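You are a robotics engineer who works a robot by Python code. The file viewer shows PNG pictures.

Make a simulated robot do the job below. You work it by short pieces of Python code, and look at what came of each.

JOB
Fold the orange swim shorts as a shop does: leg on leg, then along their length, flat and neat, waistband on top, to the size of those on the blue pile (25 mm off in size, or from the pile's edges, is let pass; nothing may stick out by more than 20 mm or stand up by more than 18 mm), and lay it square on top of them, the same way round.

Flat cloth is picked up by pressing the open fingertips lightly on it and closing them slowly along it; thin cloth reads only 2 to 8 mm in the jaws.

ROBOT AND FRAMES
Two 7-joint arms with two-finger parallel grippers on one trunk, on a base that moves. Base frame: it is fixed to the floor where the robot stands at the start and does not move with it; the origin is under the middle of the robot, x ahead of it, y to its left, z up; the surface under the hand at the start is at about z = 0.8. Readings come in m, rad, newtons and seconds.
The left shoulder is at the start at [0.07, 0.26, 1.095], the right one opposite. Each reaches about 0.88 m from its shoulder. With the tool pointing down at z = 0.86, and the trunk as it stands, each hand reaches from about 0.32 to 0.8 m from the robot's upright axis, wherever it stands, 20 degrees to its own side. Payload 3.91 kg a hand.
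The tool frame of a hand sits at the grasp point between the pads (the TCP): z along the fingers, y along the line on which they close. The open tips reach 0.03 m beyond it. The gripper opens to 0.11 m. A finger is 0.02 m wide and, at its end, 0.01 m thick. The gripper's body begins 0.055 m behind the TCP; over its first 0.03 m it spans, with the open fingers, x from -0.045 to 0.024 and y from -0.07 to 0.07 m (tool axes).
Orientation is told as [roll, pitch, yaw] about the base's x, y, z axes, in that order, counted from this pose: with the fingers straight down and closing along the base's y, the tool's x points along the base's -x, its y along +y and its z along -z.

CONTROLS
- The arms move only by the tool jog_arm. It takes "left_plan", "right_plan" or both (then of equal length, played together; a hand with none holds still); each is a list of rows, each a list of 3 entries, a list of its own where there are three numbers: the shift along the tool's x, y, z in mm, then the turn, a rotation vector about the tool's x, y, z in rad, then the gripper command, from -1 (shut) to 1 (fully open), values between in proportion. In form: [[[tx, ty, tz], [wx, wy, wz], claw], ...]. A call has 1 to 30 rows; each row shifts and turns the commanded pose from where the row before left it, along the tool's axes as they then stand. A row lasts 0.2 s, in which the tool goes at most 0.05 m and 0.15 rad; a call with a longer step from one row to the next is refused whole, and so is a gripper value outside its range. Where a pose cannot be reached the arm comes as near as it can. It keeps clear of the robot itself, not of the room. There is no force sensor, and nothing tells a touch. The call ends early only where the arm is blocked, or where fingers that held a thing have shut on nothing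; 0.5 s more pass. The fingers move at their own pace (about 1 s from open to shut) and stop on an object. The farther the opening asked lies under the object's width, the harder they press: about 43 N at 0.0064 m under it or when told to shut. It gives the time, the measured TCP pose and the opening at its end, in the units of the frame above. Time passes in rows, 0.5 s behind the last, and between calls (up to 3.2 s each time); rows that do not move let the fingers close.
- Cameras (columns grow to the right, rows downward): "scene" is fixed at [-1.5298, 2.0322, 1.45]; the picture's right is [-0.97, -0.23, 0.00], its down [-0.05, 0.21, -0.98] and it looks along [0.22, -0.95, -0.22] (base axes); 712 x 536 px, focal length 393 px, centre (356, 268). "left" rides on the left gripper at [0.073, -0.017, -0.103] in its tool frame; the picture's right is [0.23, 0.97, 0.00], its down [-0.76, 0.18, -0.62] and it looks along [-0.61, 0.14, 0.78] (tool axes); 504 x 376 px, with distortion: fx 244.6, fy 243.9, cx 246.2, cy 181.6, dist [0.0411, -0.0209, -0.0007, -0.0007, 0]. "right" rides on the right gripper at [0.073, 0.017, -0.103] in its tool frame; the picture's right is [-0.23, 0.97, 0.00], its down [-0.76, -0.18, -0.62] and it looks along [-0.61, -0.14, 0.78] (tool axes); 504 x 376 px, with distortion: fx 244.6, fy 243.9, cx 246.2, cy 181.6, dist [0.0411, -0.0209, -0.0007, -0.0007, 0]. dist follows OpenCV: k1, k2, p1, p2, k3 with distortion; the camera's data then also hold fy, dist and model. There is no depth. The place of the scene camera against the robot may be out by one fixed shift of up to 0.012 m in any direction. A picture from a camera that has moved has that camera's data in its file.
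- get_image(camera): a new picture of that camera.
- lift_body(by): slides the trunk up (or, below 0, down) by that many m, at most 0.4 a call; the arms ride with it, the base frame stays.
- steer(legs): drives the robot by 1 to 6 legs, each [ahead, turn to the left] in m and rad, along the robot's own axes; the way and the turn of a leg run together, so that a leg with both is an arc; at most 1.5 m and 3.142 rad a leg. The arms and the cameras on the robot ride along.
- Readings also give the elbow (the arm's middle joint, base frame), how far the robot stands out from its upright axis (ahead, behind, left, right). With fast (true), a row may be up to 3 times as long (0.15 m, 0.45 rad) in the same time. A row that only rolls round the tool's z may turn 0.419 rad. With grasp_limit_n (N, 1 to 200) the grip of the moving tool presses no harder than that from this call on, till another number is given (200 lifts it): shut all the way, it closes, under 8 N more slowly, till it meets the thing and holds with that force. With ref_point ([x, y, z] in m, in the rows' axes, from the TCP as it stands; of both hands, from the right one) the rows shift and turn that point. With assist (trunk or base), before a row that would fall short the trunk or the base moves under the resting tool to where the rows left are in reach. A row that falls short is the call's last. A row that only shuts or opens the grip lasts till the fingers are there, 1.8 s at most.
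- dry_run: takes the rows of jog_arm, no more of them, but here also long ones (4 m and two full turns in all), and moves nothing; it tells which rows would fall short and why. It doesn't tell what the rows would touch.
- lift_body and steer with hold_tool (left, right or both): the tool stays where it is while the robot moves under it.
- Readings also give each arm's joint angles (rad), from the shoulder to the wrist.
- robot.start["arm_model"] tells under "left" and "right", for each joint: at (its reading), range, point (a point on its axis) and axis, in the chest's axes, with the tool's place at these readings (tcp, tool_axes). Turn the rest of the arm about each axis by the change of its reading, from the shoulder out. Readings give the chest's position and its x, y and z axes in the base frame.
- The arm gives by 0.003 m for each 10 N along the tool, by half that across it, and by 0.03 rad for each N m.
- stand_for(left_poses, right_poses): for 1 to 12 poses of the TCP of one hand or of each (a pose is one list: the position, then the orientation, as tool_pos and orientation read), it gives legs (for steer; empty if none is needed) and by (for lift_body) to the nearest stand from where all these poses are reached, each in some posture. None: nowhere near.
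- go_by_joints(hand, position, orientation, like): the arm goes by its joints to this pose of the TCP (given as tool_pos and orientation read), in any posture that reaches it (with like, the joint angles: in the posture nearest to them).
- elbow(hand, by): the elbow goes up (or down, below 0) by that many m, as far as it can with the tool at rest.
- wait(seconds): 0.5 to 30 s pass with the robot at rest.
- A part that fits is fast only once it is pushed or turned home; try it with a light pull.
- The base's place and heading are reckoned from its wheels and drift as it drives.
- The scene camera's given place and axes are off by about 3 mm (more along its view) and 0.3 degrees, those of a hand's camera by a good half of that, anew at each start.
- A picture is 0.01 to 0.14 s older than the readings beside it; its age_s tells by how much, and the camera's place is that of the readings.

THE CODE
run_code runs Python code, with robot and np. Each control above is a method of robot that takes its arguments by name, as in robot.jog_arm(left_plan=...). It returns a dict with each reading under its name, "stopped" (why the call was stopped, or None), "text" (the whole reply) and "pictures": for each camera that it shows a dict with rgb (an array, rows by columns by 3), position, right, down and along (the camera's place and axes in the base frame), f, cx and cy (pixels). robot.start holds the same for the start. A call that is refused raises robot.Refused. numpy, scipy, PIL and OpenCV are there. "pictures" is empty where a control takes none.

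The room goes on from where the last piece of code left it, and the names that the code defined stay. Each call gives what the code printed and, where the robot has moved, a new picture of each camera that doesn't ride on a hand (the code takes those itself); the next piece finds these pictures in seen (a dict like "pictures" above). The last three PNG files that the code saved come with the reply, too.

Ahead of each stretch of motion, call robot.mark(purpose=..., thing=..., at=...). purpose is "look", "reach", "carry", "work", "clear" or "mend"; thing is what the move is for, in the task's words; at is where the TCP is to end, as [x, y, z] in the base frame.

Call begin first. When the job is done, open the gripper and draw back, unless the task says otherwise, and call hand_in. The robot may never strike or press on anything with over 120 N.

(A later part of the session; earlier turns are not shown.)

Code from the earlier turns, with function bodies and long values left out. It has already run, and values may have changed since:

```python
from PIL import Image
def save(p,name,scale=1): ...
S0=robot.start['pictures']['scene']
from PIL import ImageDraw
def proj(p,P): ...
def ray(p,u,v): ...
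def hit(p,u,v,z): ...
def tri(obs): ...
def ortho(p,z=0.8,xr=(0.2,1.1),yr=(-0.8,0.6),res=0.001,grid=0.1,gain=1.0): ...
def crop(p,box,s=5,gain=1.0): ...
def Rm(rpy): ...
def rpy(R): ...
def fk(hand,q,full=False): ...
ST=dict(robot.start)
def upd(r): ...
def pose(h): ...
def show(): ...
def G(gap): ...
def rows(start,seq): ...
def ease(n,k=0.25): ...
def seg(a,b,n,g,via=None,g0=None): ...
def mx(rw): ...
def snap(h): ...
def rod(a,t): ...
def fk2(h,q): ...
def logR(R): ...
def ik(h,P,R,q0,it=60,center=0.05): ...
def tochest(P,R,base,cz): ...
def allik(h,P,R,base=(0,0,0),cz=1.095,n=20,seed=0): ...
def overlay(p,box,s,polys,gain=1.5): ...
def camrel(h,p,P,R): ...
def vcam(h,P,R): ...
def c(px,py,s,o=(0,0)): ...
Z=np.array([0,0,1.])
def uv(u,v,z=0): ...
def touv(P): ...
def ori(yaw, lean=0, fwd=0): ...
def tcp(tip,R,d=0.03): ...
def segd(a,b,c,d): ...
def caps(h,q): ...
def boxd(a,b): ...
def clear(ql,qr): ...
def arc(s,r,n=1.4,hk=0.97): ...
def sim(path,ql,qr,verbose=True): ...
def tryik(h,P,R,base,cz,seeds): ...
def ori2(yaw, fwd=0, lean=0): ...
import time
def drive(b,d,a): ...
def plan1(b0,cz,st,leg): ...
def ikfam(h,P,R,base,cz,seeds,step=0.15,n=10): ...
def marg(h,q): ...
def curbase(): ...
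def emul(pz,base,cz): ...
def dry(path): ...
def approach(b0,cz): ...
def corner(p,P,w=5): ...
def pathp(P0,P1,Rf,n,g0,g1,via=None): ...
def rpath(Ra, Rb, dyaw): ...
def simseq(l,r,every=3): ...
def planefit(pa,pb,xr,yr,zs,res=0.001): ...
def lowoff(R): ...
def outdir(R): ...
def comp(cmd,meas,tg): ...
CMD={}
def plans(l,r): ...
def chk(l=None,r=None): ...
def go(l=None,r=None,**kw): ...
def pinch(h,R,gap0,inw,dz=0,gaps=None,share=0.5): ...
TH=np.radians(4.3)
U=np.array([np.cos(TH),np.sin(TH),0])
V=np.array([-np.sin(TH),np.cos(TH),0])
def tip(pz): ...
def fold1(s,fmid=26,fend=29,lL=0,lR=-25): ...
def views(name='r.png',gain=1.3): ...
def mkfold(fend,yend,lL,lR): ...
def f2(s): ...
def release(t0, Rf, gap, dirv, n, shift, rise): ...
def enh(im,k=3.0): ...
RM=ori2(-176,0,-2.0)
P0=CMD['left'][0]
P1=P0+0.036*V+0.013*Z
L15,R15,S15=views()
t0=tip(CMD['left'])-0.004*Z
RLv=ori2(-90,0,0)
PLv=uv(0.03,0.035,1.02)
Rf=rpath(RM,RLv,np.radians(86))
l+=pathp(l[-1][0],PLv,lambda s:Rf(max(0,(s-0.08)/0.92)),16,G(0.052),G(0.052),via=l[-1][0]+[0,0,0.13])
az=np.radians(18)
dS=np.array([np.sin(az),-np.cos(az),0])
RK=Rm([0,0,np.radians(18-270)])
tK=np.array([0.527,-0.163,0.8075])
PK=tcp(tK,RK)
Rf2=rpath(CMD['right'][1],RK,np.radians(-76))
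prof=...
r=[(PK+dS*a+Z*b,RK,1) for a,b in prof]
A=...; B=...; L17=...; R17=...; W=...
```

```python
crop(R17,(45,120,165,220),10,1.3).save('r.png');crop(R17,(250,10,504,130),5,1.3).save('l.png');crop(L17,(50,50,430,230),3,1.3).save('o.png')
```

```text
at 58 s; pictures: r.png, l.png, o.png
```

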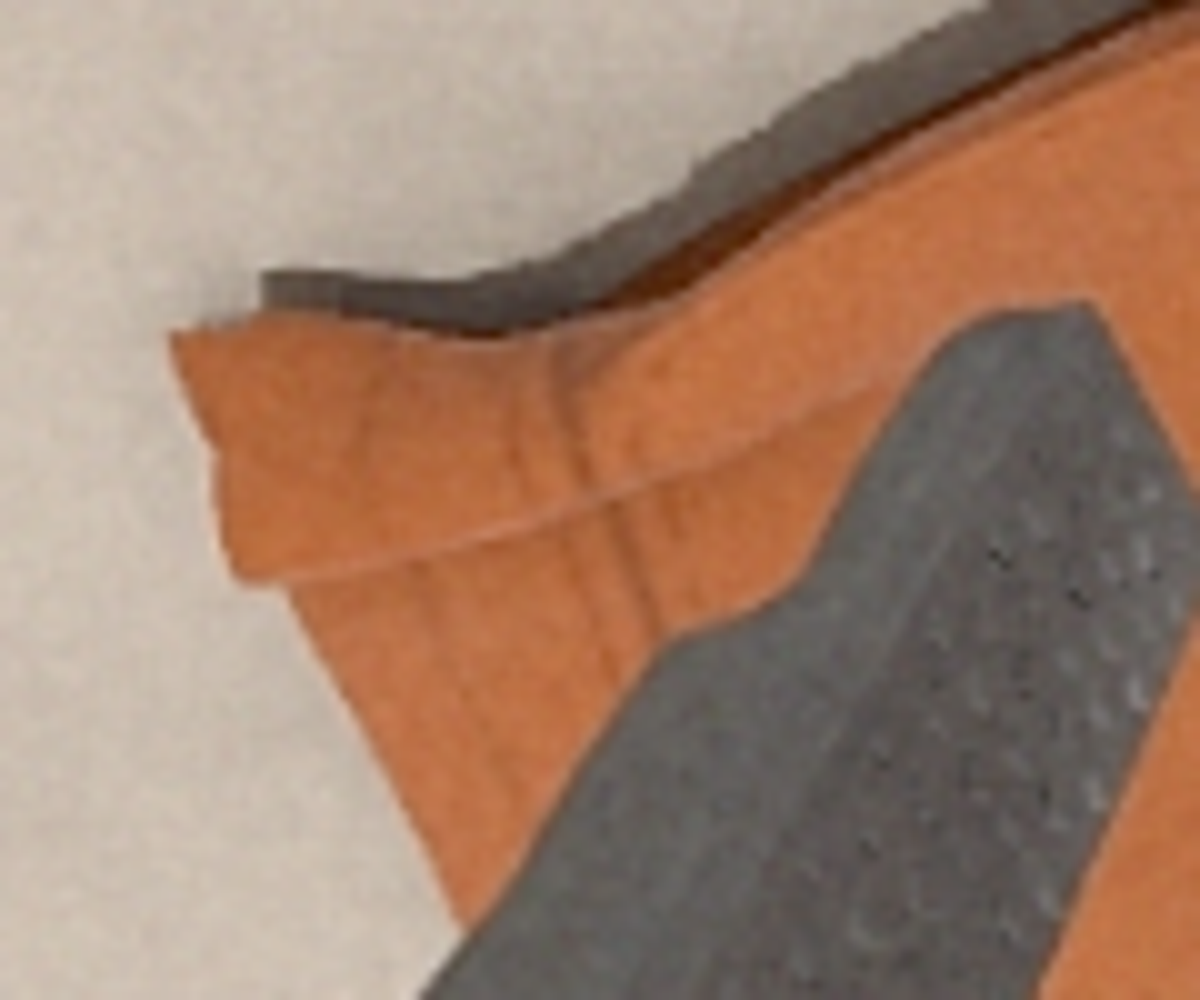

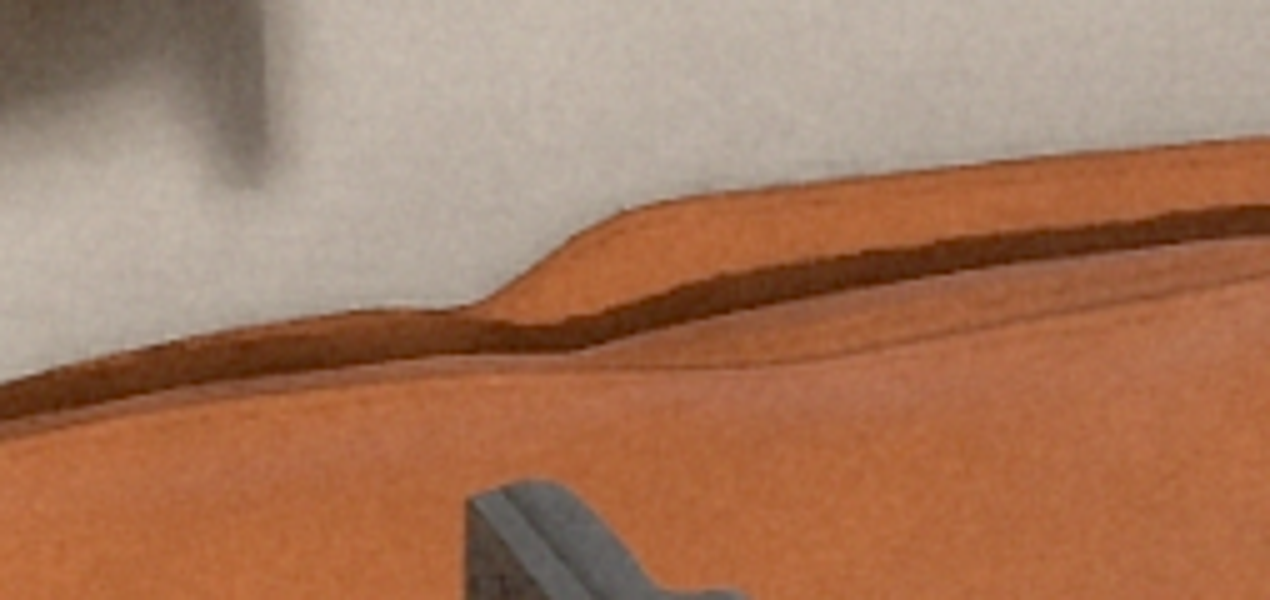

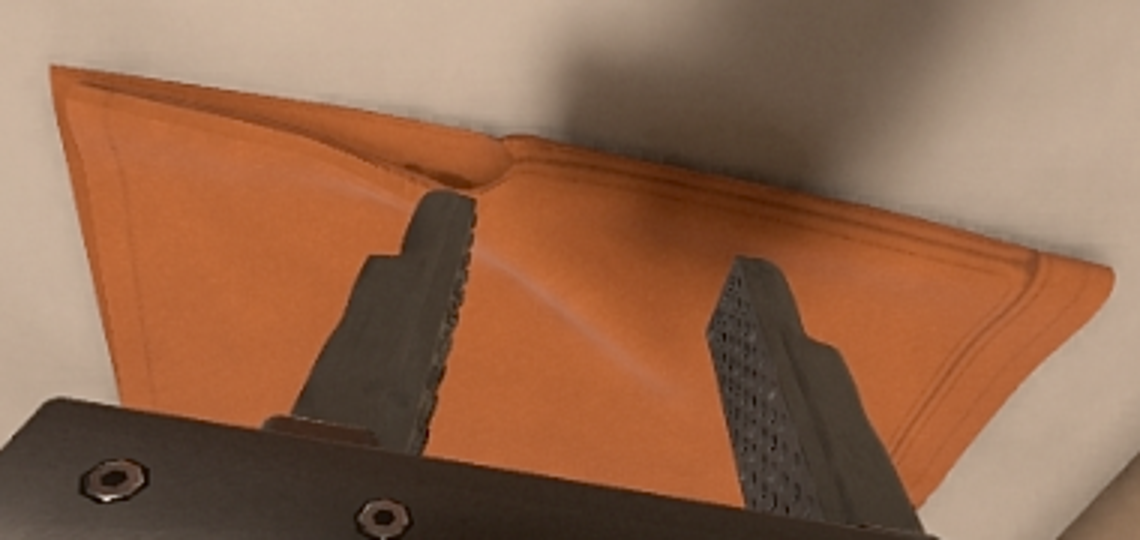

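```python
for n,px in[('blue leg',(420,1330)),('white leg',(472,1283)),('right leg',(905,893))]:print(n,hit(S0,*c(*px,5,(50,170)),0.0))
F=np.array([0.784,-0.369,0])
def pl(a,b,z): return F-a*U-b*V+Z*z
def RLp(fwd,lean): return ori2(-180,fwd,lean)
def RRp(fwd,roll,yaw=0):
    R=rod(Z,np.radians(yaw))@rod(V,-np.radians(fwd))@Rm([0,0,np.radians(-270)+TH]);return rod(R[:,2],-np.radians(roll))@R
print(RRp(60,0).round(2),RRp(60,80).round(2))
def lay(s,fl=(30,15),fr=55,yaw=0):
    b=0.33+(0.012-0.33)*s;z=1.09+(0.848-1.09)*s**1.25
    RL=RLp(fl[0]+(fl[1]-fl[0])*s,40*s**1.5);RR=RRp(fr,65*s**1.5,yaw)
    return (tcp(pl(0.012,b,z),RL),RL),(tcp(pl(0.237,b,z),RR),RR)
seedL=[np.array([2.0,0.2,-2.0,1.3,-1.2,0.1,-0.3])];seedR=[np.array([1.6,0.2,-1.8,1.9,-0.6,-0.6,0.8]),np.array([0.6,0.1,-0.6,1.8,-0.3,-0.9,0.5])]
res=[]
for bx,by in[(0.0,-0.35),(0.0,-0.45),(-0.04,-0.5),(0.05,-0.35),(0.08,-0.3),(0.04,-0.42)]:
  for th in(-15,-25,-35,-45):
    for cz in(1.21,1.3):
        base=(bx,by,np.radians(th));ql,qr=seedL[0],seedR[0];w=0;cm=1;mm=9
        for s in(0,0.35,0.7,1):
            (PL,RL),(PR,RR)=lay(s)
            ql,e1,r1,_=ik('left',*tochest(PL,RL,base,cz),ql,45);qr,e2,r2,_=ik('right',*tochest(PR,RR,base,cz),qr,45)
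            w=max(w,e1+.3*r1,e2+.3*r2);cm=min(cm,*clear(ql,qr));mm=min(mm,marg('left',ql),marg('right',qr))
        res.append((round(w,3),round(cm,3),round(mm,2),bx,by,th,cz,ql.round(1),qr.round(1)))
res.sort(key=lambda t:(t[0],-t[1]))
for r_ in res[:20]:print(*r_)
```

```text
blue leg [0.194 0.362 0.   ]
white leg [0.201 0.272 0.   ]
right leg [ 0.294 -0.868  0.   ]
[[ 0.07 -0.5   0.86]
 [-1.   -0.04  0.06]
 [ 0.   -0.87 -0.5 ]] [[ 0.5  -0.01  0.86]
 [-0.14 -0.99  0.06]
 [ 0.85 -0.15 -0.5 ]]
0.0 0.104 0.06 0.04 -0.42 -35 1.3 [ 0.9  1.2 -1.4  1.5 -0.3 -0.  -0.6] [ 0.8 -0.3 -1.9  1.3  0.3 -1.1 -1.5]
0.0 0.102 0.11 0.05 -0.35 -45 1.3 [ 0.8  1.3 -1.5  1.7 -0.2 -0.2 -0.5] [ 0.7 -0.3 -1.8  1.3  0.2 -0.9 -1.6]
0.002 0.069 0.02 0.04 -0.42 -35 1.21 [ 1.1  1.3 -1.5  1.7 -0.5 -0.1 -0.5] [ 1.  -0.4 -1.8  1.5 -0.2 -1.3 -1.1]
0.007 0.077 0.02 0.05 -0.35 -45 1.21 [ 1.1  1.4 -1.5  1.8 -0.4 -0.2 -0.4] [ 1.  -0.3 -1.8  1.5 -0.2 -1.1 -1.2]
0.027 0.089 0.02 0.08 -0.3 -45 1.3 [ 0.8  1.2 -1.5  1.7 -0.2 -0.3 -0.5] [ 0.8 -0.1 -1.8  1.5  0.2 -1.  -1.7]
0.03 0.082 0.02 0.0 -0.35 -45 1.3 [ 0.8  1.2 -1.4  1.5 -0.3 -0.  -0.5] [ 0.6 -0.4 -1.6  1.1  0.1 -0.8 -1.8]
0.032 0.07 0.02 0.04 -0.42 -45 1.21 [ 1.   1.5 -1.6  1.8 -0.3 -0.  -0.5] [ 0.7 -0.4 -1.7  1.4  0.1 -1.2 -1.7]
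0.033 0.07 0.02 0.0 -0.45 -35 1.21 [ 1.1  1.3 -1.5  1.5 -0.5  0.1 -0.6] [ 0.8 -0.4 -1.7  1.3  0.  -1.2 -1.5]
0.036 0.095 0.02 0.04 -0.42 -45 1.3 [ 0.7  1.4 -1.5  1.6 -0.1 -0.  -0.5] [ 0.5 -0.4 -1.7  1.2  0.4 -0.9 -2.1]
0.039 0.074 0.02 0.08 -0.3 -45 1.21 [ 1.1  1.3 -1.5  1.9 -0.4 -0.3 -0.3] [ 1.  -0.2 -1.8  1.7 -0.3 -1.2 -1.1]
0.046 0.069 0.02 0.0 -0.35 -45 1.21 [ 1.1  1.4 -1.5  1.6 -0.4 -0.  -0.4] [ 0.9 -0.4 -1.6  1.3 -0.1 -1.  -1.5]
0.048 0.08 0.02 0.05 -0.35 -35 1.3 [ 0.9  1.  -1.4  1.5 -0.4 -0.1 -0.6] [ 0.9 -0.2 -1.9  1.4  0.2 -1.1 -1.4]
0.051 0.072 0.02 -0.04 -0.5 -25 1.3 [ 1.   0.8 -1.4  0.8 -0.6  0.4 -0.9] [ 0.6 -0.4 -1.6  1.   0.4 -0.9 -1.8]
0.054 0.074 0.02 0.0 -0.45 -25 1.3 [ 1.   0.9 -1.4  1.1 -0.5  0.1 -0.8] [ 0.9 -0.3 -1.9  1.2  0.1 -1.1 -1.3]
0.056 0.089 0.02 0.04 -0.42 -25 1.3 [ 1.   0.9 -1.4  1.3 -0.5 -0.  -0.7] [ 1.  -0.3 -2.   1.4 -0.1 -1.2 -0.9]
0.057 0.088 0.02 0.0 -0.45 -35 1.3 [ 0.9  1.2 -1.4  1.3 -0.4  0.1 -0.7] [ 0.6 -0.4 -1.7  1.1  0.4 -0.9 -1.9]
0.067 0.074 0.02 0.04 -0.42 -25 1.21 [ 1.2  1.  -1.5  1.5 -0.6 -0.  -0.6] [ 1.1 -0.3 -1.7  1.6 -0.7 -1.4 -0.5]
0.068 0.066 0.02 0.05 -0.35 -35 1.21 [ 1.1  1.1 -1.5  1.7 -0.5 -0.2 -0.4] [ 1.1 -0.2 -1.8  1.7 -0.5 -1.2 -0.8]
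0.068 0.056 0.02 -0.04 -0.5 -25 1.21 [ 1.2  1.  -1.4  1.1 -0.7  0.3 -0.8] [ 0.9 -0.4 -1.6  1.2  0.  -1.2 -1.4]
0.069 0.058 0.02 0.0 -0.45 -25 1.21 [ 1.2  1.  -1.4  1.3 -0.7  0.1 -0.7] [ 1.  -0.3 -1.7  1.4 -0.4 -1.3 -0.9]
at 58 s; pictures: none, as the robot has not moved
```

```python
res=[];t0_=time.time()
for bx,by in[(0.07,-0.36),(0.07,-0.41),(0.07,-0.46),(0.1,-0.38),(0.1,-0.43)]:
  for th in(-30,-37,-44):
    for cz in(1.21,1.28,1.35):
      for fr,yaw in((45,0),(55,10)):
        base=(bx,by,np.radians(th));ql,qr=seedL[0],seedR[0];w=0;cm=1;mm=9;el=9
        for s in(0,0.35,0.7,1):
            (PL,RL),(PR,RR)=lay(s,(32,15),fr,yaw)
            ql,e1,r1,_=ik('left',*tochest(PL,RL,base,cz),ql,40);qr,e2,r2,_=ik('right',*tochest(PR,RR,base,cz),qr,40)
            w=max(w,e1+.3*r1,e2+.3*r2);cm=min(cm,*clear(ql,qr));mm=min(mm,marg('left',ql),marg('right',qr));el=min(el,ql[3])
            if w>0.01:break
        res.append((round(w,3),round(cm,3),round(mm,2),round(el,2),bx,by,th,cz,fr,yaw,ql.round(1),qr.round(1)))
res.sort(key=lambda t:(t[0],-t[2]))
for r_ in res[:24]:print(*r_)
```

```text
0.0 0.11 0.14 0.74 0.07 -0.41 -37 1.35 55 10 [ 0.7  1.2 -1.5  1.5 -0.2 -0.1 -0.6] [ 0.6 -0.2 -1.8  1.3  0.3 -0.8 -1.8]
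0.0 0.11 0.14 0.76 0.1 -0.43 -30 1.35 55 10 [ 0.8  1.1 -1.5  1.5 -0.2 -0.1 -0.7] [ 0.6 -0.2 -1.9  1.4  0.5 -1.  -1.8]
0.0 0.11 0.14 1.07 0.1 -0.43 -37 1.35 55 10 [ 0.7  1.2 -1.5  1.6 -0.1 -0.1 -0.6] [ 0.6 -0.2 -1.9  1.3  0.4 -0.9 -1.8]
0.0 0.11 0.12 0.64 0.07 -0.36 -44 1.35 55 10 [ 0.7  1.2 -1.5  1.6 -0.1 -0.1 -0.6] [ 0.6 -0.2 -1.8  1.3  0.2 -0.7 -1.8]
0.0 0.11 0.12 0.8 0.07 -0.46 -30 1.35 55 10 [ 0.8  1.1 -1.4  1.4 -0.3  0.  -0.7] [ 0.7 -0.3 -1.9  1.2  0.4 -0.9 -1.7]
0.0 0.091 0.12 0.66 0.1 -0.38 -37 1.35 45 0 [ 0.7  1.1 -1.5  1.6 -0.1 -0.2 -0.6] [ 0.8 -0.3 -1.9  1.4 -0.1 -1.1 -1.1]
0.0 0.11 0.12 0.66 0.1 -0.38 -37 1.35 55 10 [ 0.7  1.1 -1.5  1.6 -0.1 -0.2 -0.6] [ 0.6 -0.1 -1.9  1.4  0.4 -0.8 -1.9]
0.0 0.11 0.12 1.01 0.1 -0.38 -44 1.35 55 10 [ 0.6  1.3 -1.5  1.7  0.  -0.2 -0.6] [ 0.6 -0.2 -1.8  1.3  0.3 -0.8 -1.9]
0.0 0.1 0.12 1.1 0.1 -0.43 -37 1.28 55 10 [ 0.9  1.3 -1.5  1.8 -0.2 -0.2 -0.6] [ 0.9 -0.3 -2.   1.5  0.2 -1.1 -1.4]
0.0 0.108 0.11 0.79 0.1 -0.43 -30 1.28 55 10 [ 0.9  1.2 -1.5  1.7 -0.3 -0.2 -0.6] [ 1.  -0.3 -2.1  1.6  0.1 -1.2 -1.1]
0.0 0.11 0.1 0.76 0.07 -0.41 -37 1.28 55 10 [ 0.9  1.3 -1.5  1.7 -0.3 -0.1 -0.5] [ 0.8 -0.2 -1.9  1.5  0.1 -1.  -1.5]
0.0 0.11 0.1 0.83 0.07 -0.46 -30 1.28 55 10 [ 0.9  1.2 -1.5  1.6 -0.4 -0.  -0.6] [ 0.9 -0.3 -2.   1.5  0.1 -1.1 -1.3]
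0.0 0.11 0.1 1.04 0.1 -0.38 -44 1.28 55 10 [ 0.8  1.4 -1.6  1.9 -0.1 -0.2 -0.5] [ 0.8 -0.2 -1.9  1.6  0.1 -1.  -1.7]
0.0 0.091 0.1 0.76 0.1 -0.43 -30 1.35 45 0 [ 0.8  1.1 -1.5  1.5 -0.2 -0.1 -0.7] [ 0.8 -0.3 -2.   1.4 -0.2 -1.2 -1. ]
0.0 0.05 0.1 1.06 0.1 -0.43 -37 1.21 55 10 [ 1.1  1.4 -1.6  1.9 -0.4 -0.2 -0.5] [ 1.  -0.3 -1.9  1.7 -0.3 -1.2 -1. ]
0.0 0.109 0.1 1.3 0.1 -0.43 -44 1.35 55 10 [ 0.6  1.3 -1.5  1.7  0.1 -0.1 -0.6] [ 0.5 -0.3 -1.9  1.2  0.3 -0.8 -1.9]
0.0 0.11 0.09 1.08 0.07 -0.41 -44 1.28 55 10 [ 0.8  1.4 -1.6  1.8 -0.1 -0.1 -0.5] [ 0.7 -0.3 -1.8  1.4  0.1 -0.9 -1.7]
0.0 0.074 0.09 0.76 0.07 -0.46 -30 1.21 55 10 [ 1.1  1.3 -1.5  1.7 -0.5 -0.1 -0.5] [ 1.  -0.3 -1.8  1.6 -0.4 -1.2 -0.9]
0.0 0.091 0.09 1.01 0.1 -0.38 -44 1.35 45 0 [ 0.6  1.3 -1.5  1.7  0.  -0.2 -0.6] [ 0.7 -0.3 -1.9  1.3 -0.  -1.  -1.4]
0.0 0.088 0.09 1.33 0.1 -0.43 -44 1.28 55 10 [ 0.8  1.5 -1.6  1.9 -0.  -0.2 -0.5] [ 0.7 -0.3 -1.9  1.5  0.2 -1.  -1.7]
0.0 0.091 0.08 0.66 0.07 -0.36 -44 1.28 45 0 [ 0.9  1.3 -1.5  1.8 -0.2 -0.2 -0.5] [ 0.8 -0.3 -1.7  1.4 -0.4 -1.1 -1.2]
0.0 0.11 0.08 0.66 0.07 -0.36 -44 1.28 55 10 [ 0.9  1.3 -1.5  1.8 -0.2 -0.2 -0.5] [ 0.8 -0.2 -1.8  1.5  0.  -0.9 -1.6]
0.0 0.091 0.08 0.64 0.07 -0.36 -44 1.35 45 0 [ 0.7  1.2 -1.5  1.6 -0.1 -0.1 -0.6] [ 0.7 -0.3 -1.8  1.2 -0.1 -1.  -1.5]
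0.0 0.108 0.08 1.06 0.07 -0.41 -44 1.35 55 10 [ 0.6  1.3 -1.5  1.6  0.  -0.1 -0.6] [ 0.6 -0.3 -1.8  1.2  0.2 -0.7 -1.9]
at 58 s; pictures: none, as the robot has not moved
```

```python
GL,GR=0.045,0.051
RLg=ori2(-90,0,0);RLg=rod(V,np.radians(-2.0))@RLg
cL=np.array([0.470,-0.036,0.8025])
print('near/far tip z',(cL-U*0)[2]+(RLg[:,1]*np.sign(RLg[:,1]@U))[2]*np.array([-GL/2,GL/2]))
RRg=ori2(-180,0,-4.8);oR=-outdir(RRg);innerR=np.array([0.4945,-0.259,0.803]);cR=innerR+oR*GR/2;print(cR,innerR+oR*GR)
PLg,PRg=tcp(cL,RLg),tcp(cR,RRg)
l=pathp(CMD['left'][0],PLg+0.022*Z,rpath(CMD['left'][1],RLg,0),12,G(0.052),G(GL),via=PLg+[0,0,0.1])
r=pathp(CMD['right'][0],PRg+0.022*Z,rpath(CMD['right'][1],RRg,np.radians(76)),12,1,G(GR),via=PRg+[0,0,0.08])
print([mx(v) for v in plans(l,r).values()]);simseq(l,r,4)
if chk(l,r):
    robot.mark(purpose='reach',thing='cross fold line of the orange swim shorts',at=PLg.tolist())
    go(l,r);show();L18,R18,S18=views()
    def drawpads(im,P,R,g,xr,yr,res):
        d=ImageDraw.Draw(im);t=tip((P,R))
        for sg in(1,-1):
            pts=[t+R[:,1]*sg*(g/2+b)+R[:,0]*a for a,b in((-.01,0),(.01,0),(.01,.01),(-.01,.01),(-.01,0))]
            d.line([((yr[1]-p[1])/res,(xr[1]-p[0])/res) for p in pts],fill='lime')
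        return im
    A=drawpads(ortho(L18,0.81,(0.39,0.55),(-0.12,0.03),0.0002,0.05,1.5),PLg,RLg,GL,(0.39,0.55),(-0.12,0.03),0.0002)
    B=drawpads(ortho(R18,0.81,(0.41,0.57),(-0.36,-0.21),0.0002,0.05,1.5),PRg,RRg,GR,(0.41,0.57),(-0.36,-0.21),0.0002)
    W=Image.new('RGB',(2*A.width,A.height));W.paste(A,(0,0));W.paste(B,(A.width,0));W.save('o.png')
```

```text
near/far tip z [0.802 0.803]
[ 0.496 -0.284  0.801] [ 0.498 -0.31   0.799]
[(np.float64(18.814436744160055), np.float64(0.0034)), (np.float64(12.60840132609999), np.float64(0.12996774215165854))]
 0 L 0.000 0.00 [ 2.02  0.25 -1.94  2.07 -1.15  0.27  2.09] R 0.000 0.00 [ 1.78  0.28 -2.02  1.48 -1.19  0.23  0.62] arm 0.194 chest 0.209
 4 L 0.000 0.00 [ 1.87  0.16 -1.96  2.   -1.15  0.12  2.11] R 0.000 0.00 [ 1.74  0.39 -1.99  1.68 -1.17  0.11  0.22] arm 0.172 chest 0.209
 8 L 0.000 0.00 [ 1.71  0.1  -1.98  1.91 -1.17 -0.02  2.07] R 0.000 0.00 [ 1.64  0.45 -1.96  1.72 -1.15  0.03 -0.32] arm 0.143 chest 0.217
11 L 0.000 0.00 [ 1.62  0.09 -1.99  1.86 -1.18 -0.1   2.04] R 0.000 0.00 [ 1.58  0.45 -1.93  1.68 -1.15  0.02 -0.64] arm 0.139 chest 0.228
every row is in reach
left meas-cmd mm [ 0.144 -1.121 -0.482] rot [ 0.005  0.002 -0.   ]
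right meas-cmd mm [ 0.307 -0.558  0.039] rot [-0.002 -0.     0.006]
left [0.4691, -0.0372, 0.854] [0.033, 0.005, -1.496] gap 0.0459 q [1.646, 0.068, -2.028, 1.852, -1.134, -0.075, 2.046] el [0.523, 0.161, 1.225]
right [0.4969, -0.2874, 0.8528] [-0.082, 0.0, -3.061] gap 0.0505 q [1.712, 0.391, -2.185, 1.709, -0.932, 0.101, -0.567] el [0.3659, -0.4589, 1.243]
base [0.0291, 0.0033, -0.215] chest [0.0286, 0.0039, 1.2101] t 61.1 stopped None
at 61 s; pictures: scene, r.png, s.png, o.png
```

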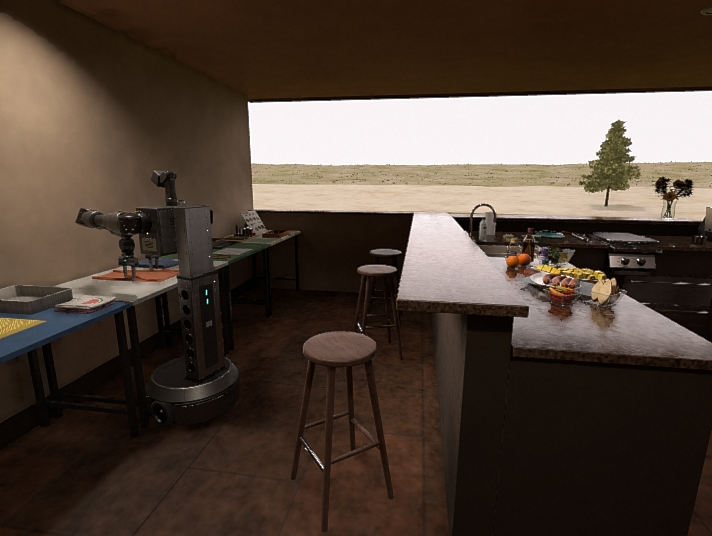

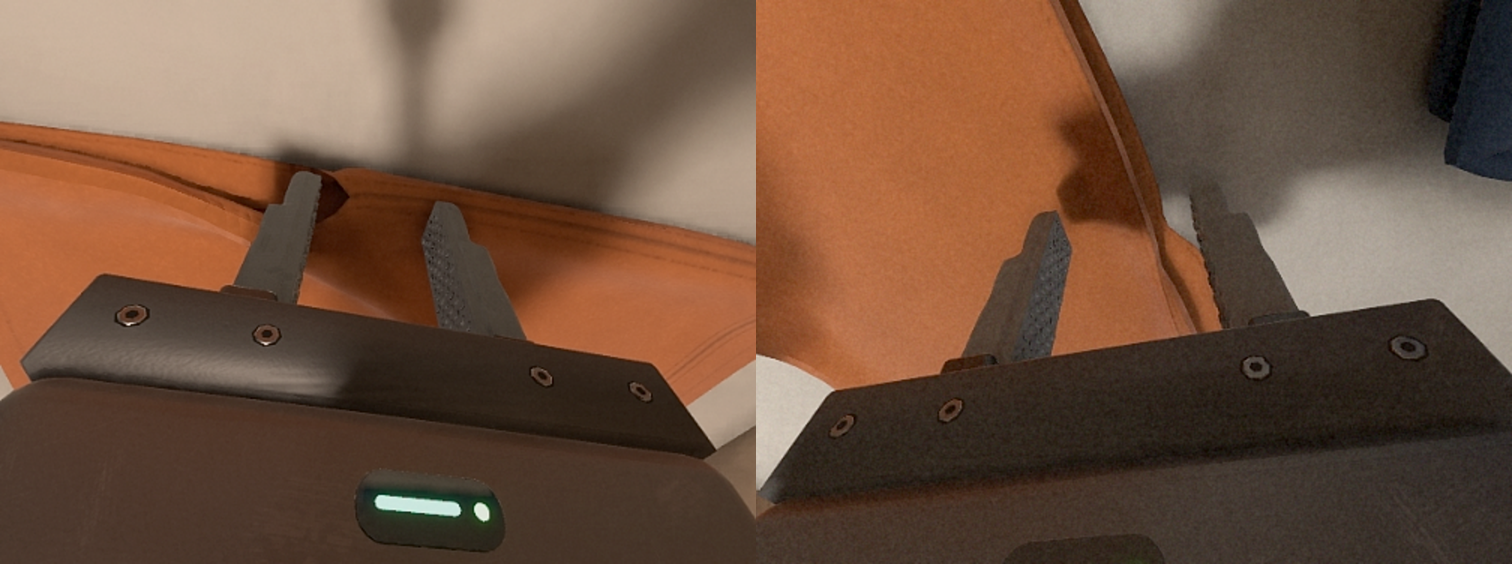

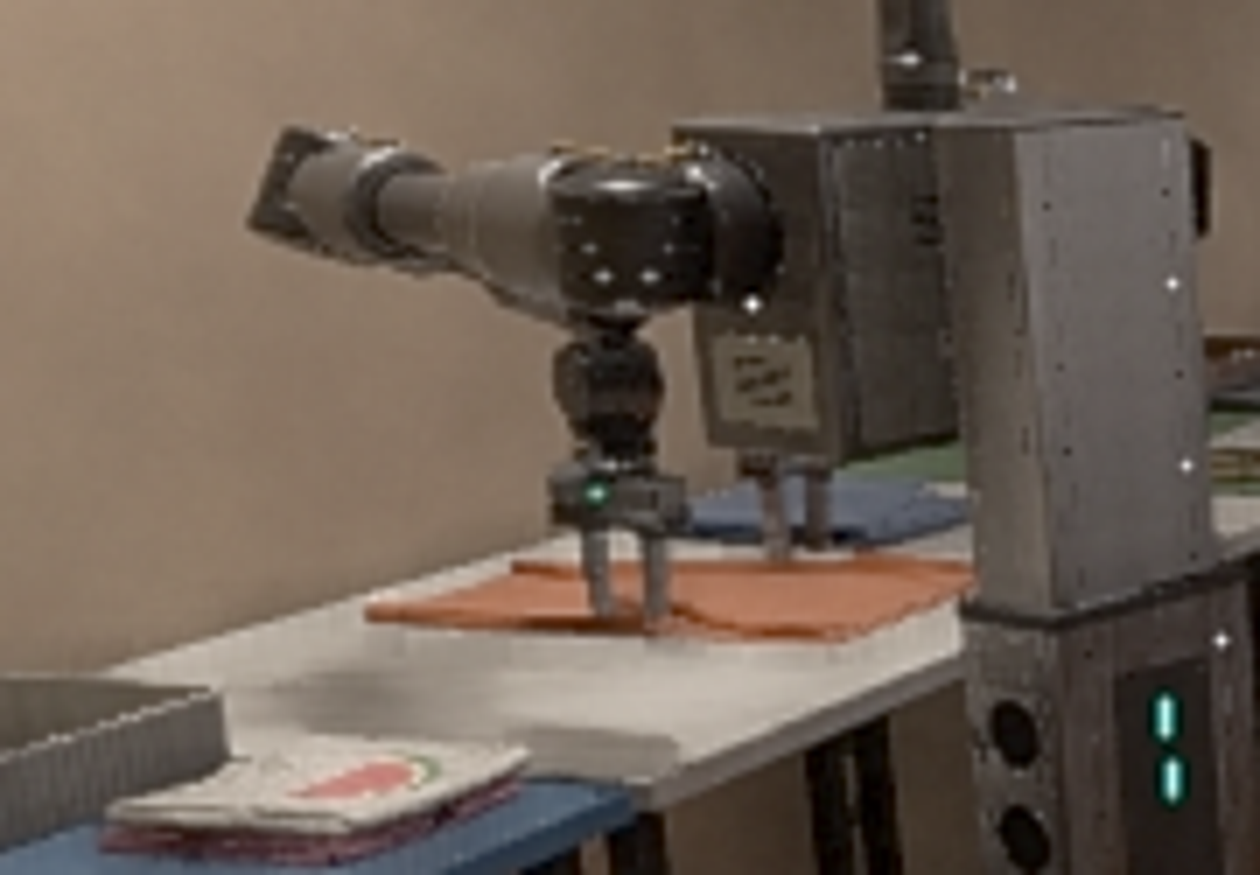

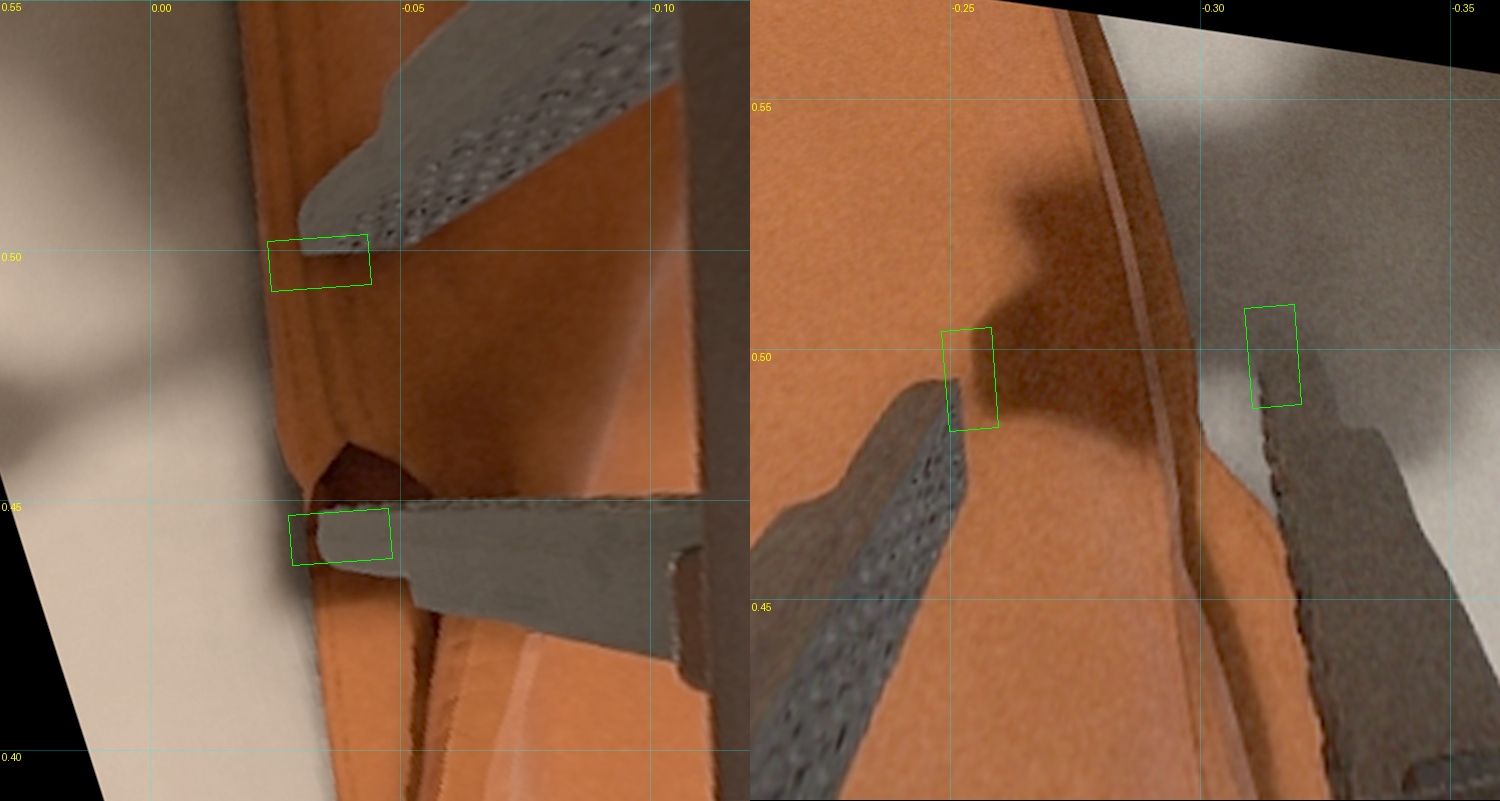

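```python
PLg=tcp(np.array([0.4705,-0.038,0.801]),RLg);innerR=np.array([0.4945,-0.258,0.8023])
def Rpose(g,phi):
    R=ori2(-180,0,-phi);return tcp(innerR-outdir(R)*g/2,R),R
l=seg(CMD['left'],(PLg,RLg),4,G(GL));r=seg(CMD['right'],Rpose(GR,4.9),4,G(GR))
robot.mark(purpose='reach',thing='cross fold line of the orange swim shorts',at=PLg.tolist())
go(l,r);La,Ra=snap('left'),snap('right')
dl=(pose('left')[0]-CMD['left'][0])[2];dr=(pose('right')[0]-CMD['right'][0])[2]
if 0.0008<dl<0.005 and 0.0005<dr<0.005:
    gl=list(np.linspace(GL,0.016,8)[1:])+[0,0,0];gr=list(np.linspace(GR,0.014,8)[1:])+[0,0,0]
    l=[(PLg,RLg,G(g)) for g in gl]
    r=[(*Rpose(max(g,0.006),min(14,np.degrees(np.arcsin(0.005/(max(g,0.006)+0.007))))),G(g)) for g in gr]
    go(l,r)
show();L19,R19,S19=views()
W=Image.new('RGB',(1512,564))
for i,p in enumerate((La,Ra)):W.paste(crop(p,(0,0,504,376),3,1.4).resize((756,564),Image.LANCZOS),(756*i,0))
W.save('s.png')
W=Image.new('RGB',(1600,800))
for i,p in enumerate((L19,R19)):W.paste(crop(p,(150,30,350,230),4,1.5),(800*i,0))
W.save('o.png')
```

```text
left meas-cmd mm [ 0.244 -1.121  3.118] rot [ 0.003 -0.007 -0.001]
right meas-cmd mm [-0.597 -0.409  2.788] rot [-0.005 -0.002  0.006]
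left meas-cmd mm [-0.256 -1.321  3.118] rot [ 0.001 -0.007 -0.001]
right meas-cmd mm [-0.062 -0.56   1.917] rot [ 0.002 -0.002 -0.001]
left [0.4692, -0.0394, 0.8341] [0.042, 0.0, -1.497] gap 0.0073 q [1.614, 0.054, -2.061, 1.82, -1.103, -0.11, 2.026] el [0.5221, 0.156, 1.211]
right [0.4952, -0.2687, 0.8326] [-0.246, 0.002, -3.068] gap 0.0046 q [1.63, 0.447, -2.142, 1.67, -0.826, 0.148, -0.635] el [0.356, -0.477, 1.213]
base [0.0291, 0.0033, -0.215] chest [0.0276, 0.0038, 1.2094] t 64.6 stopped None
at 66 s; pictures: scene, r.png, s.png, o.png
```

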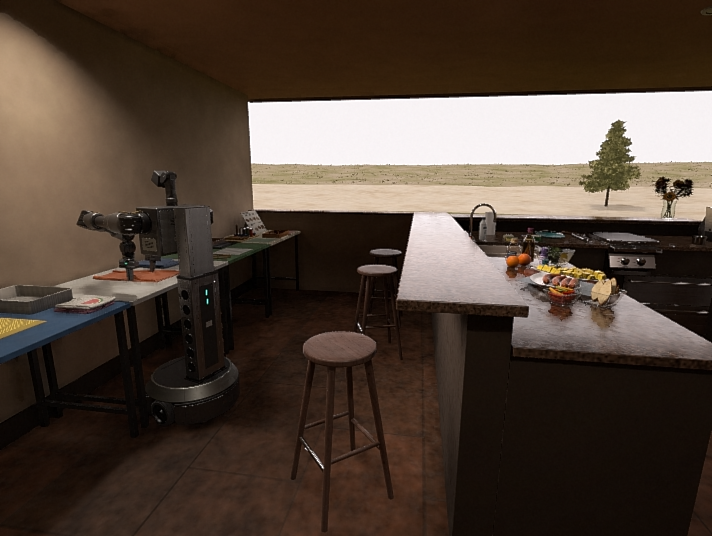

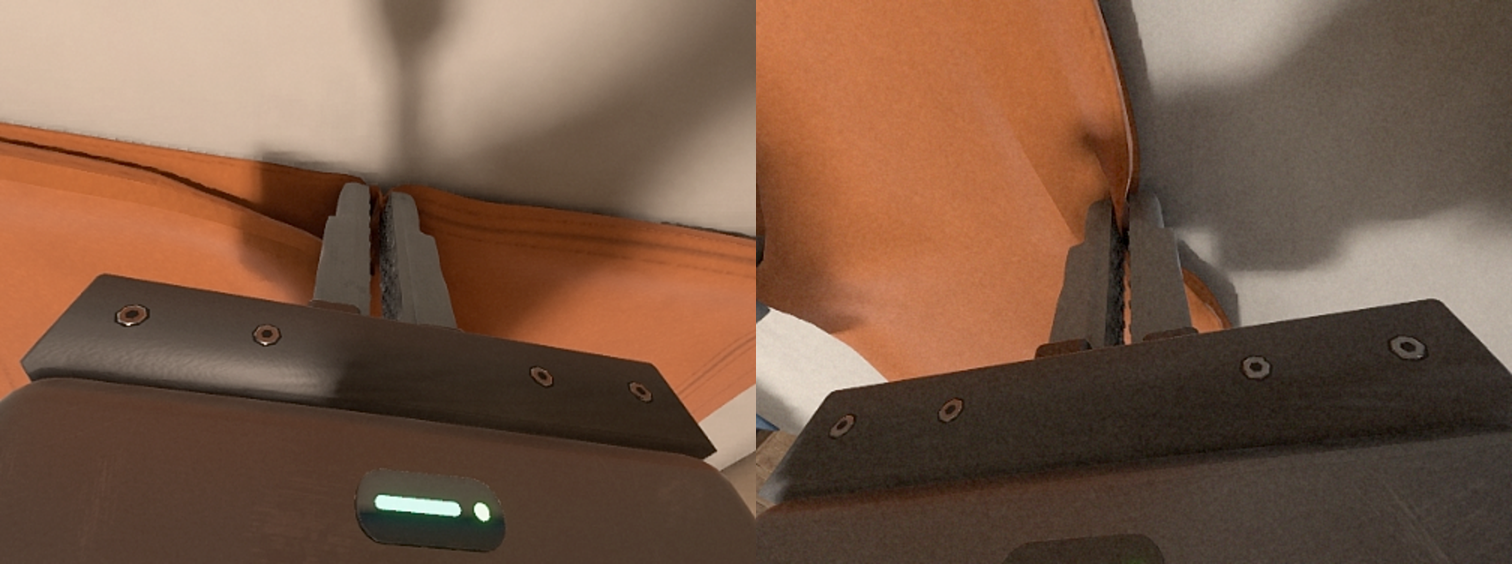

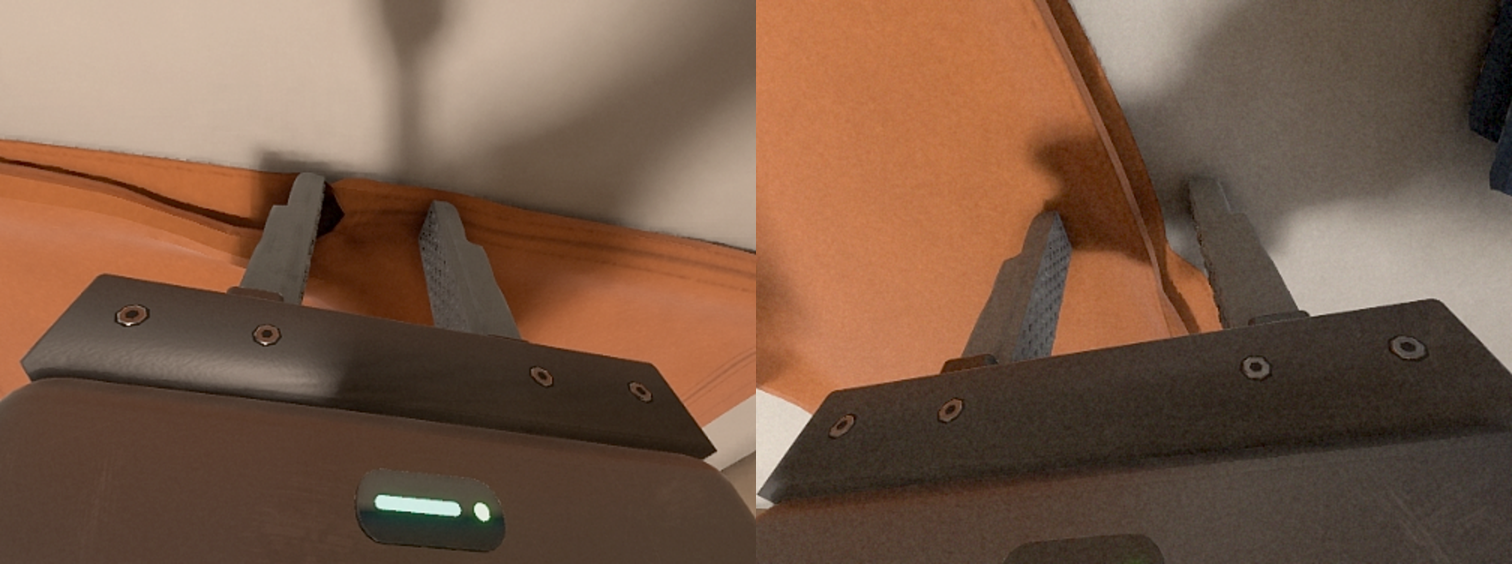

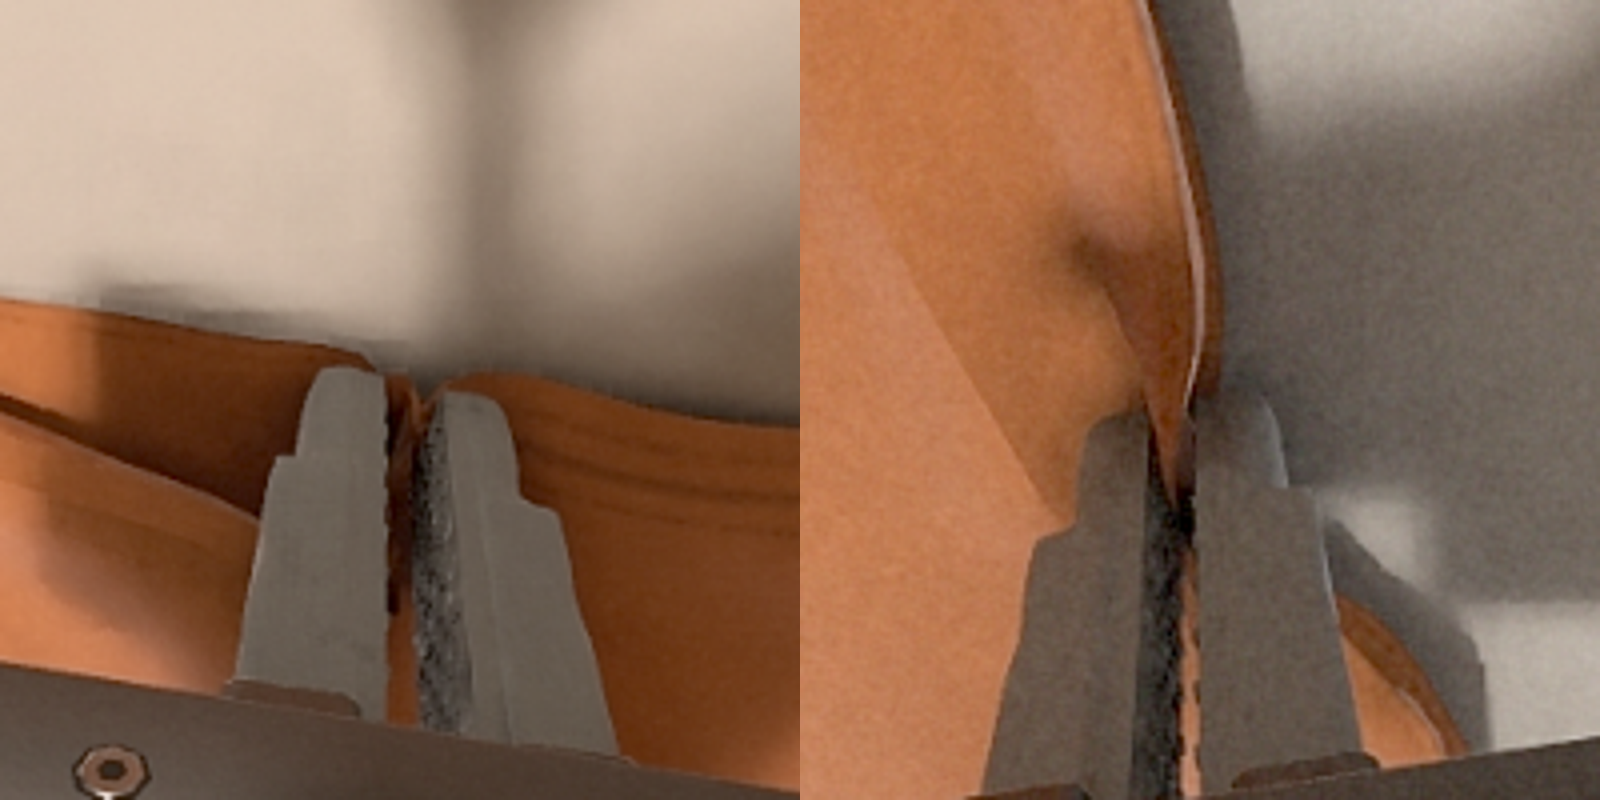

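```python
robot.mark(purpose='work',thing='fold the orange swim shorts along their length',at=(CMD['left'][0]+0.09*Z).tolist())
cz0=ST['chest position'][2]
upd(robot.lift_body(by=0.09));show()
for h in CMD:
    CMD[h]=(CMD[h][0]+0.09*Z,CMD[h][1]);print(h,(pose(h)[0]-CMD[h][0])*1000,logR(pose(h)[1]@CMD[h][1].T))
L20,R20,S20=views()
```

```text
left [0.4702, -0.0397, 0.9194] [0.038, 0.004, -1.498] gap 0.003 q [1.607, 0.051, -2.072, 1.812, -1.096, -0.112, 2.023] el [0.521, 0.154, 1.299]
right [0.4959, -0.2687, 0.9198] [-0.246, 0.0, -3.068] gap 0.0043 q [1.63, 0.442, -2.155, 1.67, -0.812, 0.148, -0.632] el [0.357, -0.475, 1.304]
base [0.0291, 0.0033, -0.215] chest [0.0297, 0.0035, 1.3002] t 67.8 stopped None
left [ 0.744 -1.621 -1.582] [ 0.004 -0.003 -0.002]
right [ 0.638 -0.56  -0.883] [ 0.002  0.    -0.001]
at 68 s; pictures: scene, r.png, s.png
```

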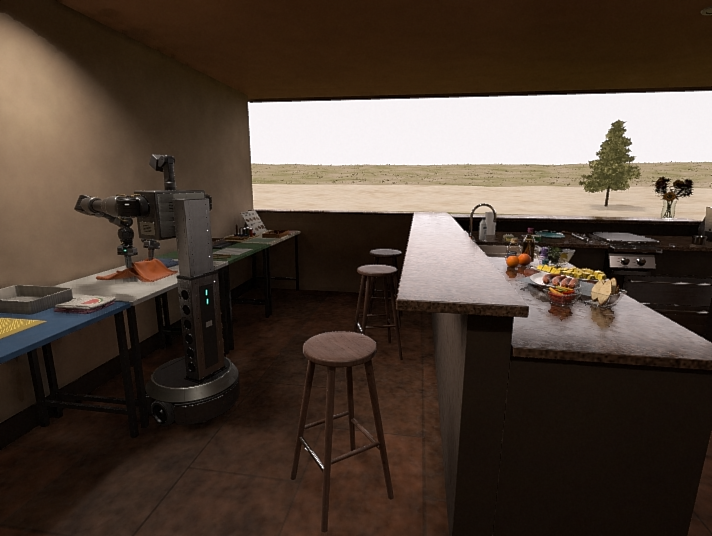

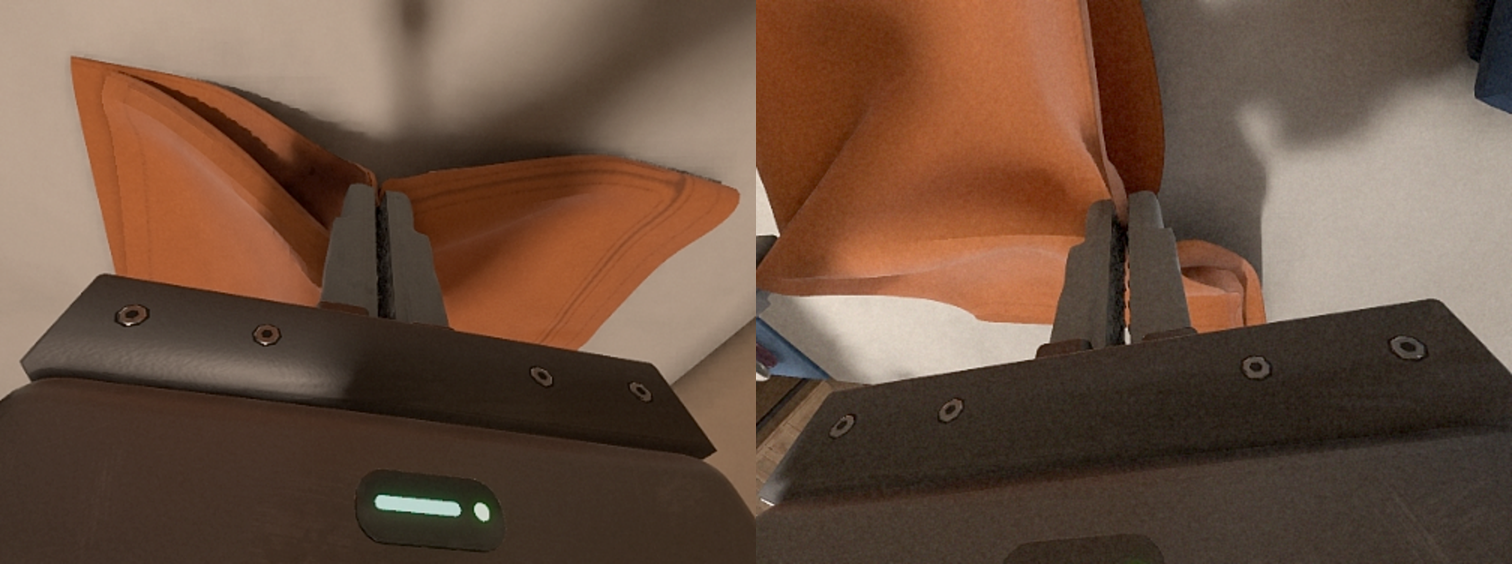

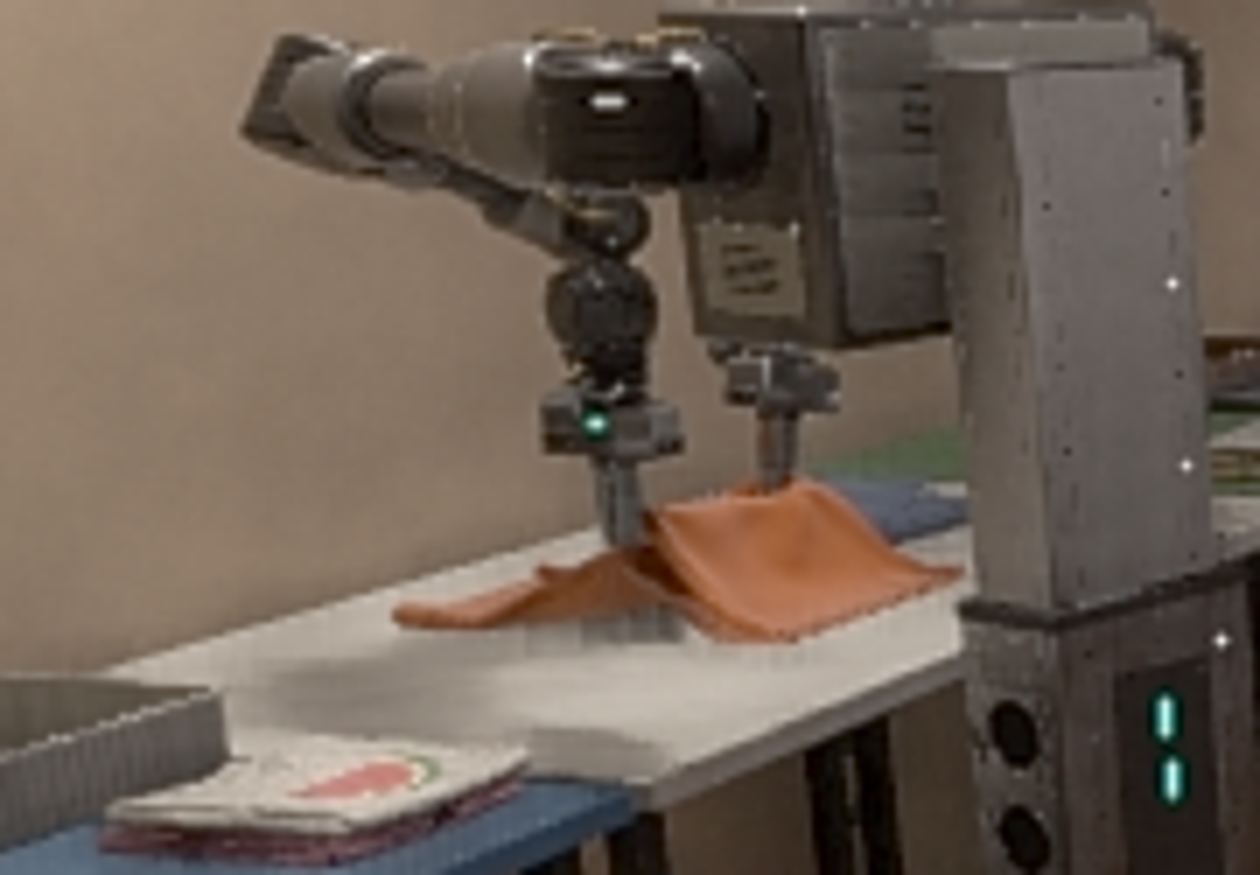

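```python
crop(L20,(170,70,330,200),8,1.9).save('l.png');crop(R20,(170,0,370,230),5,1.9).save('r.png');crop(S20,(85,245,190,295),12,1.6).save('s.png')
```

```text
at 68 s; pictures: l.png, r.png, s.png
```

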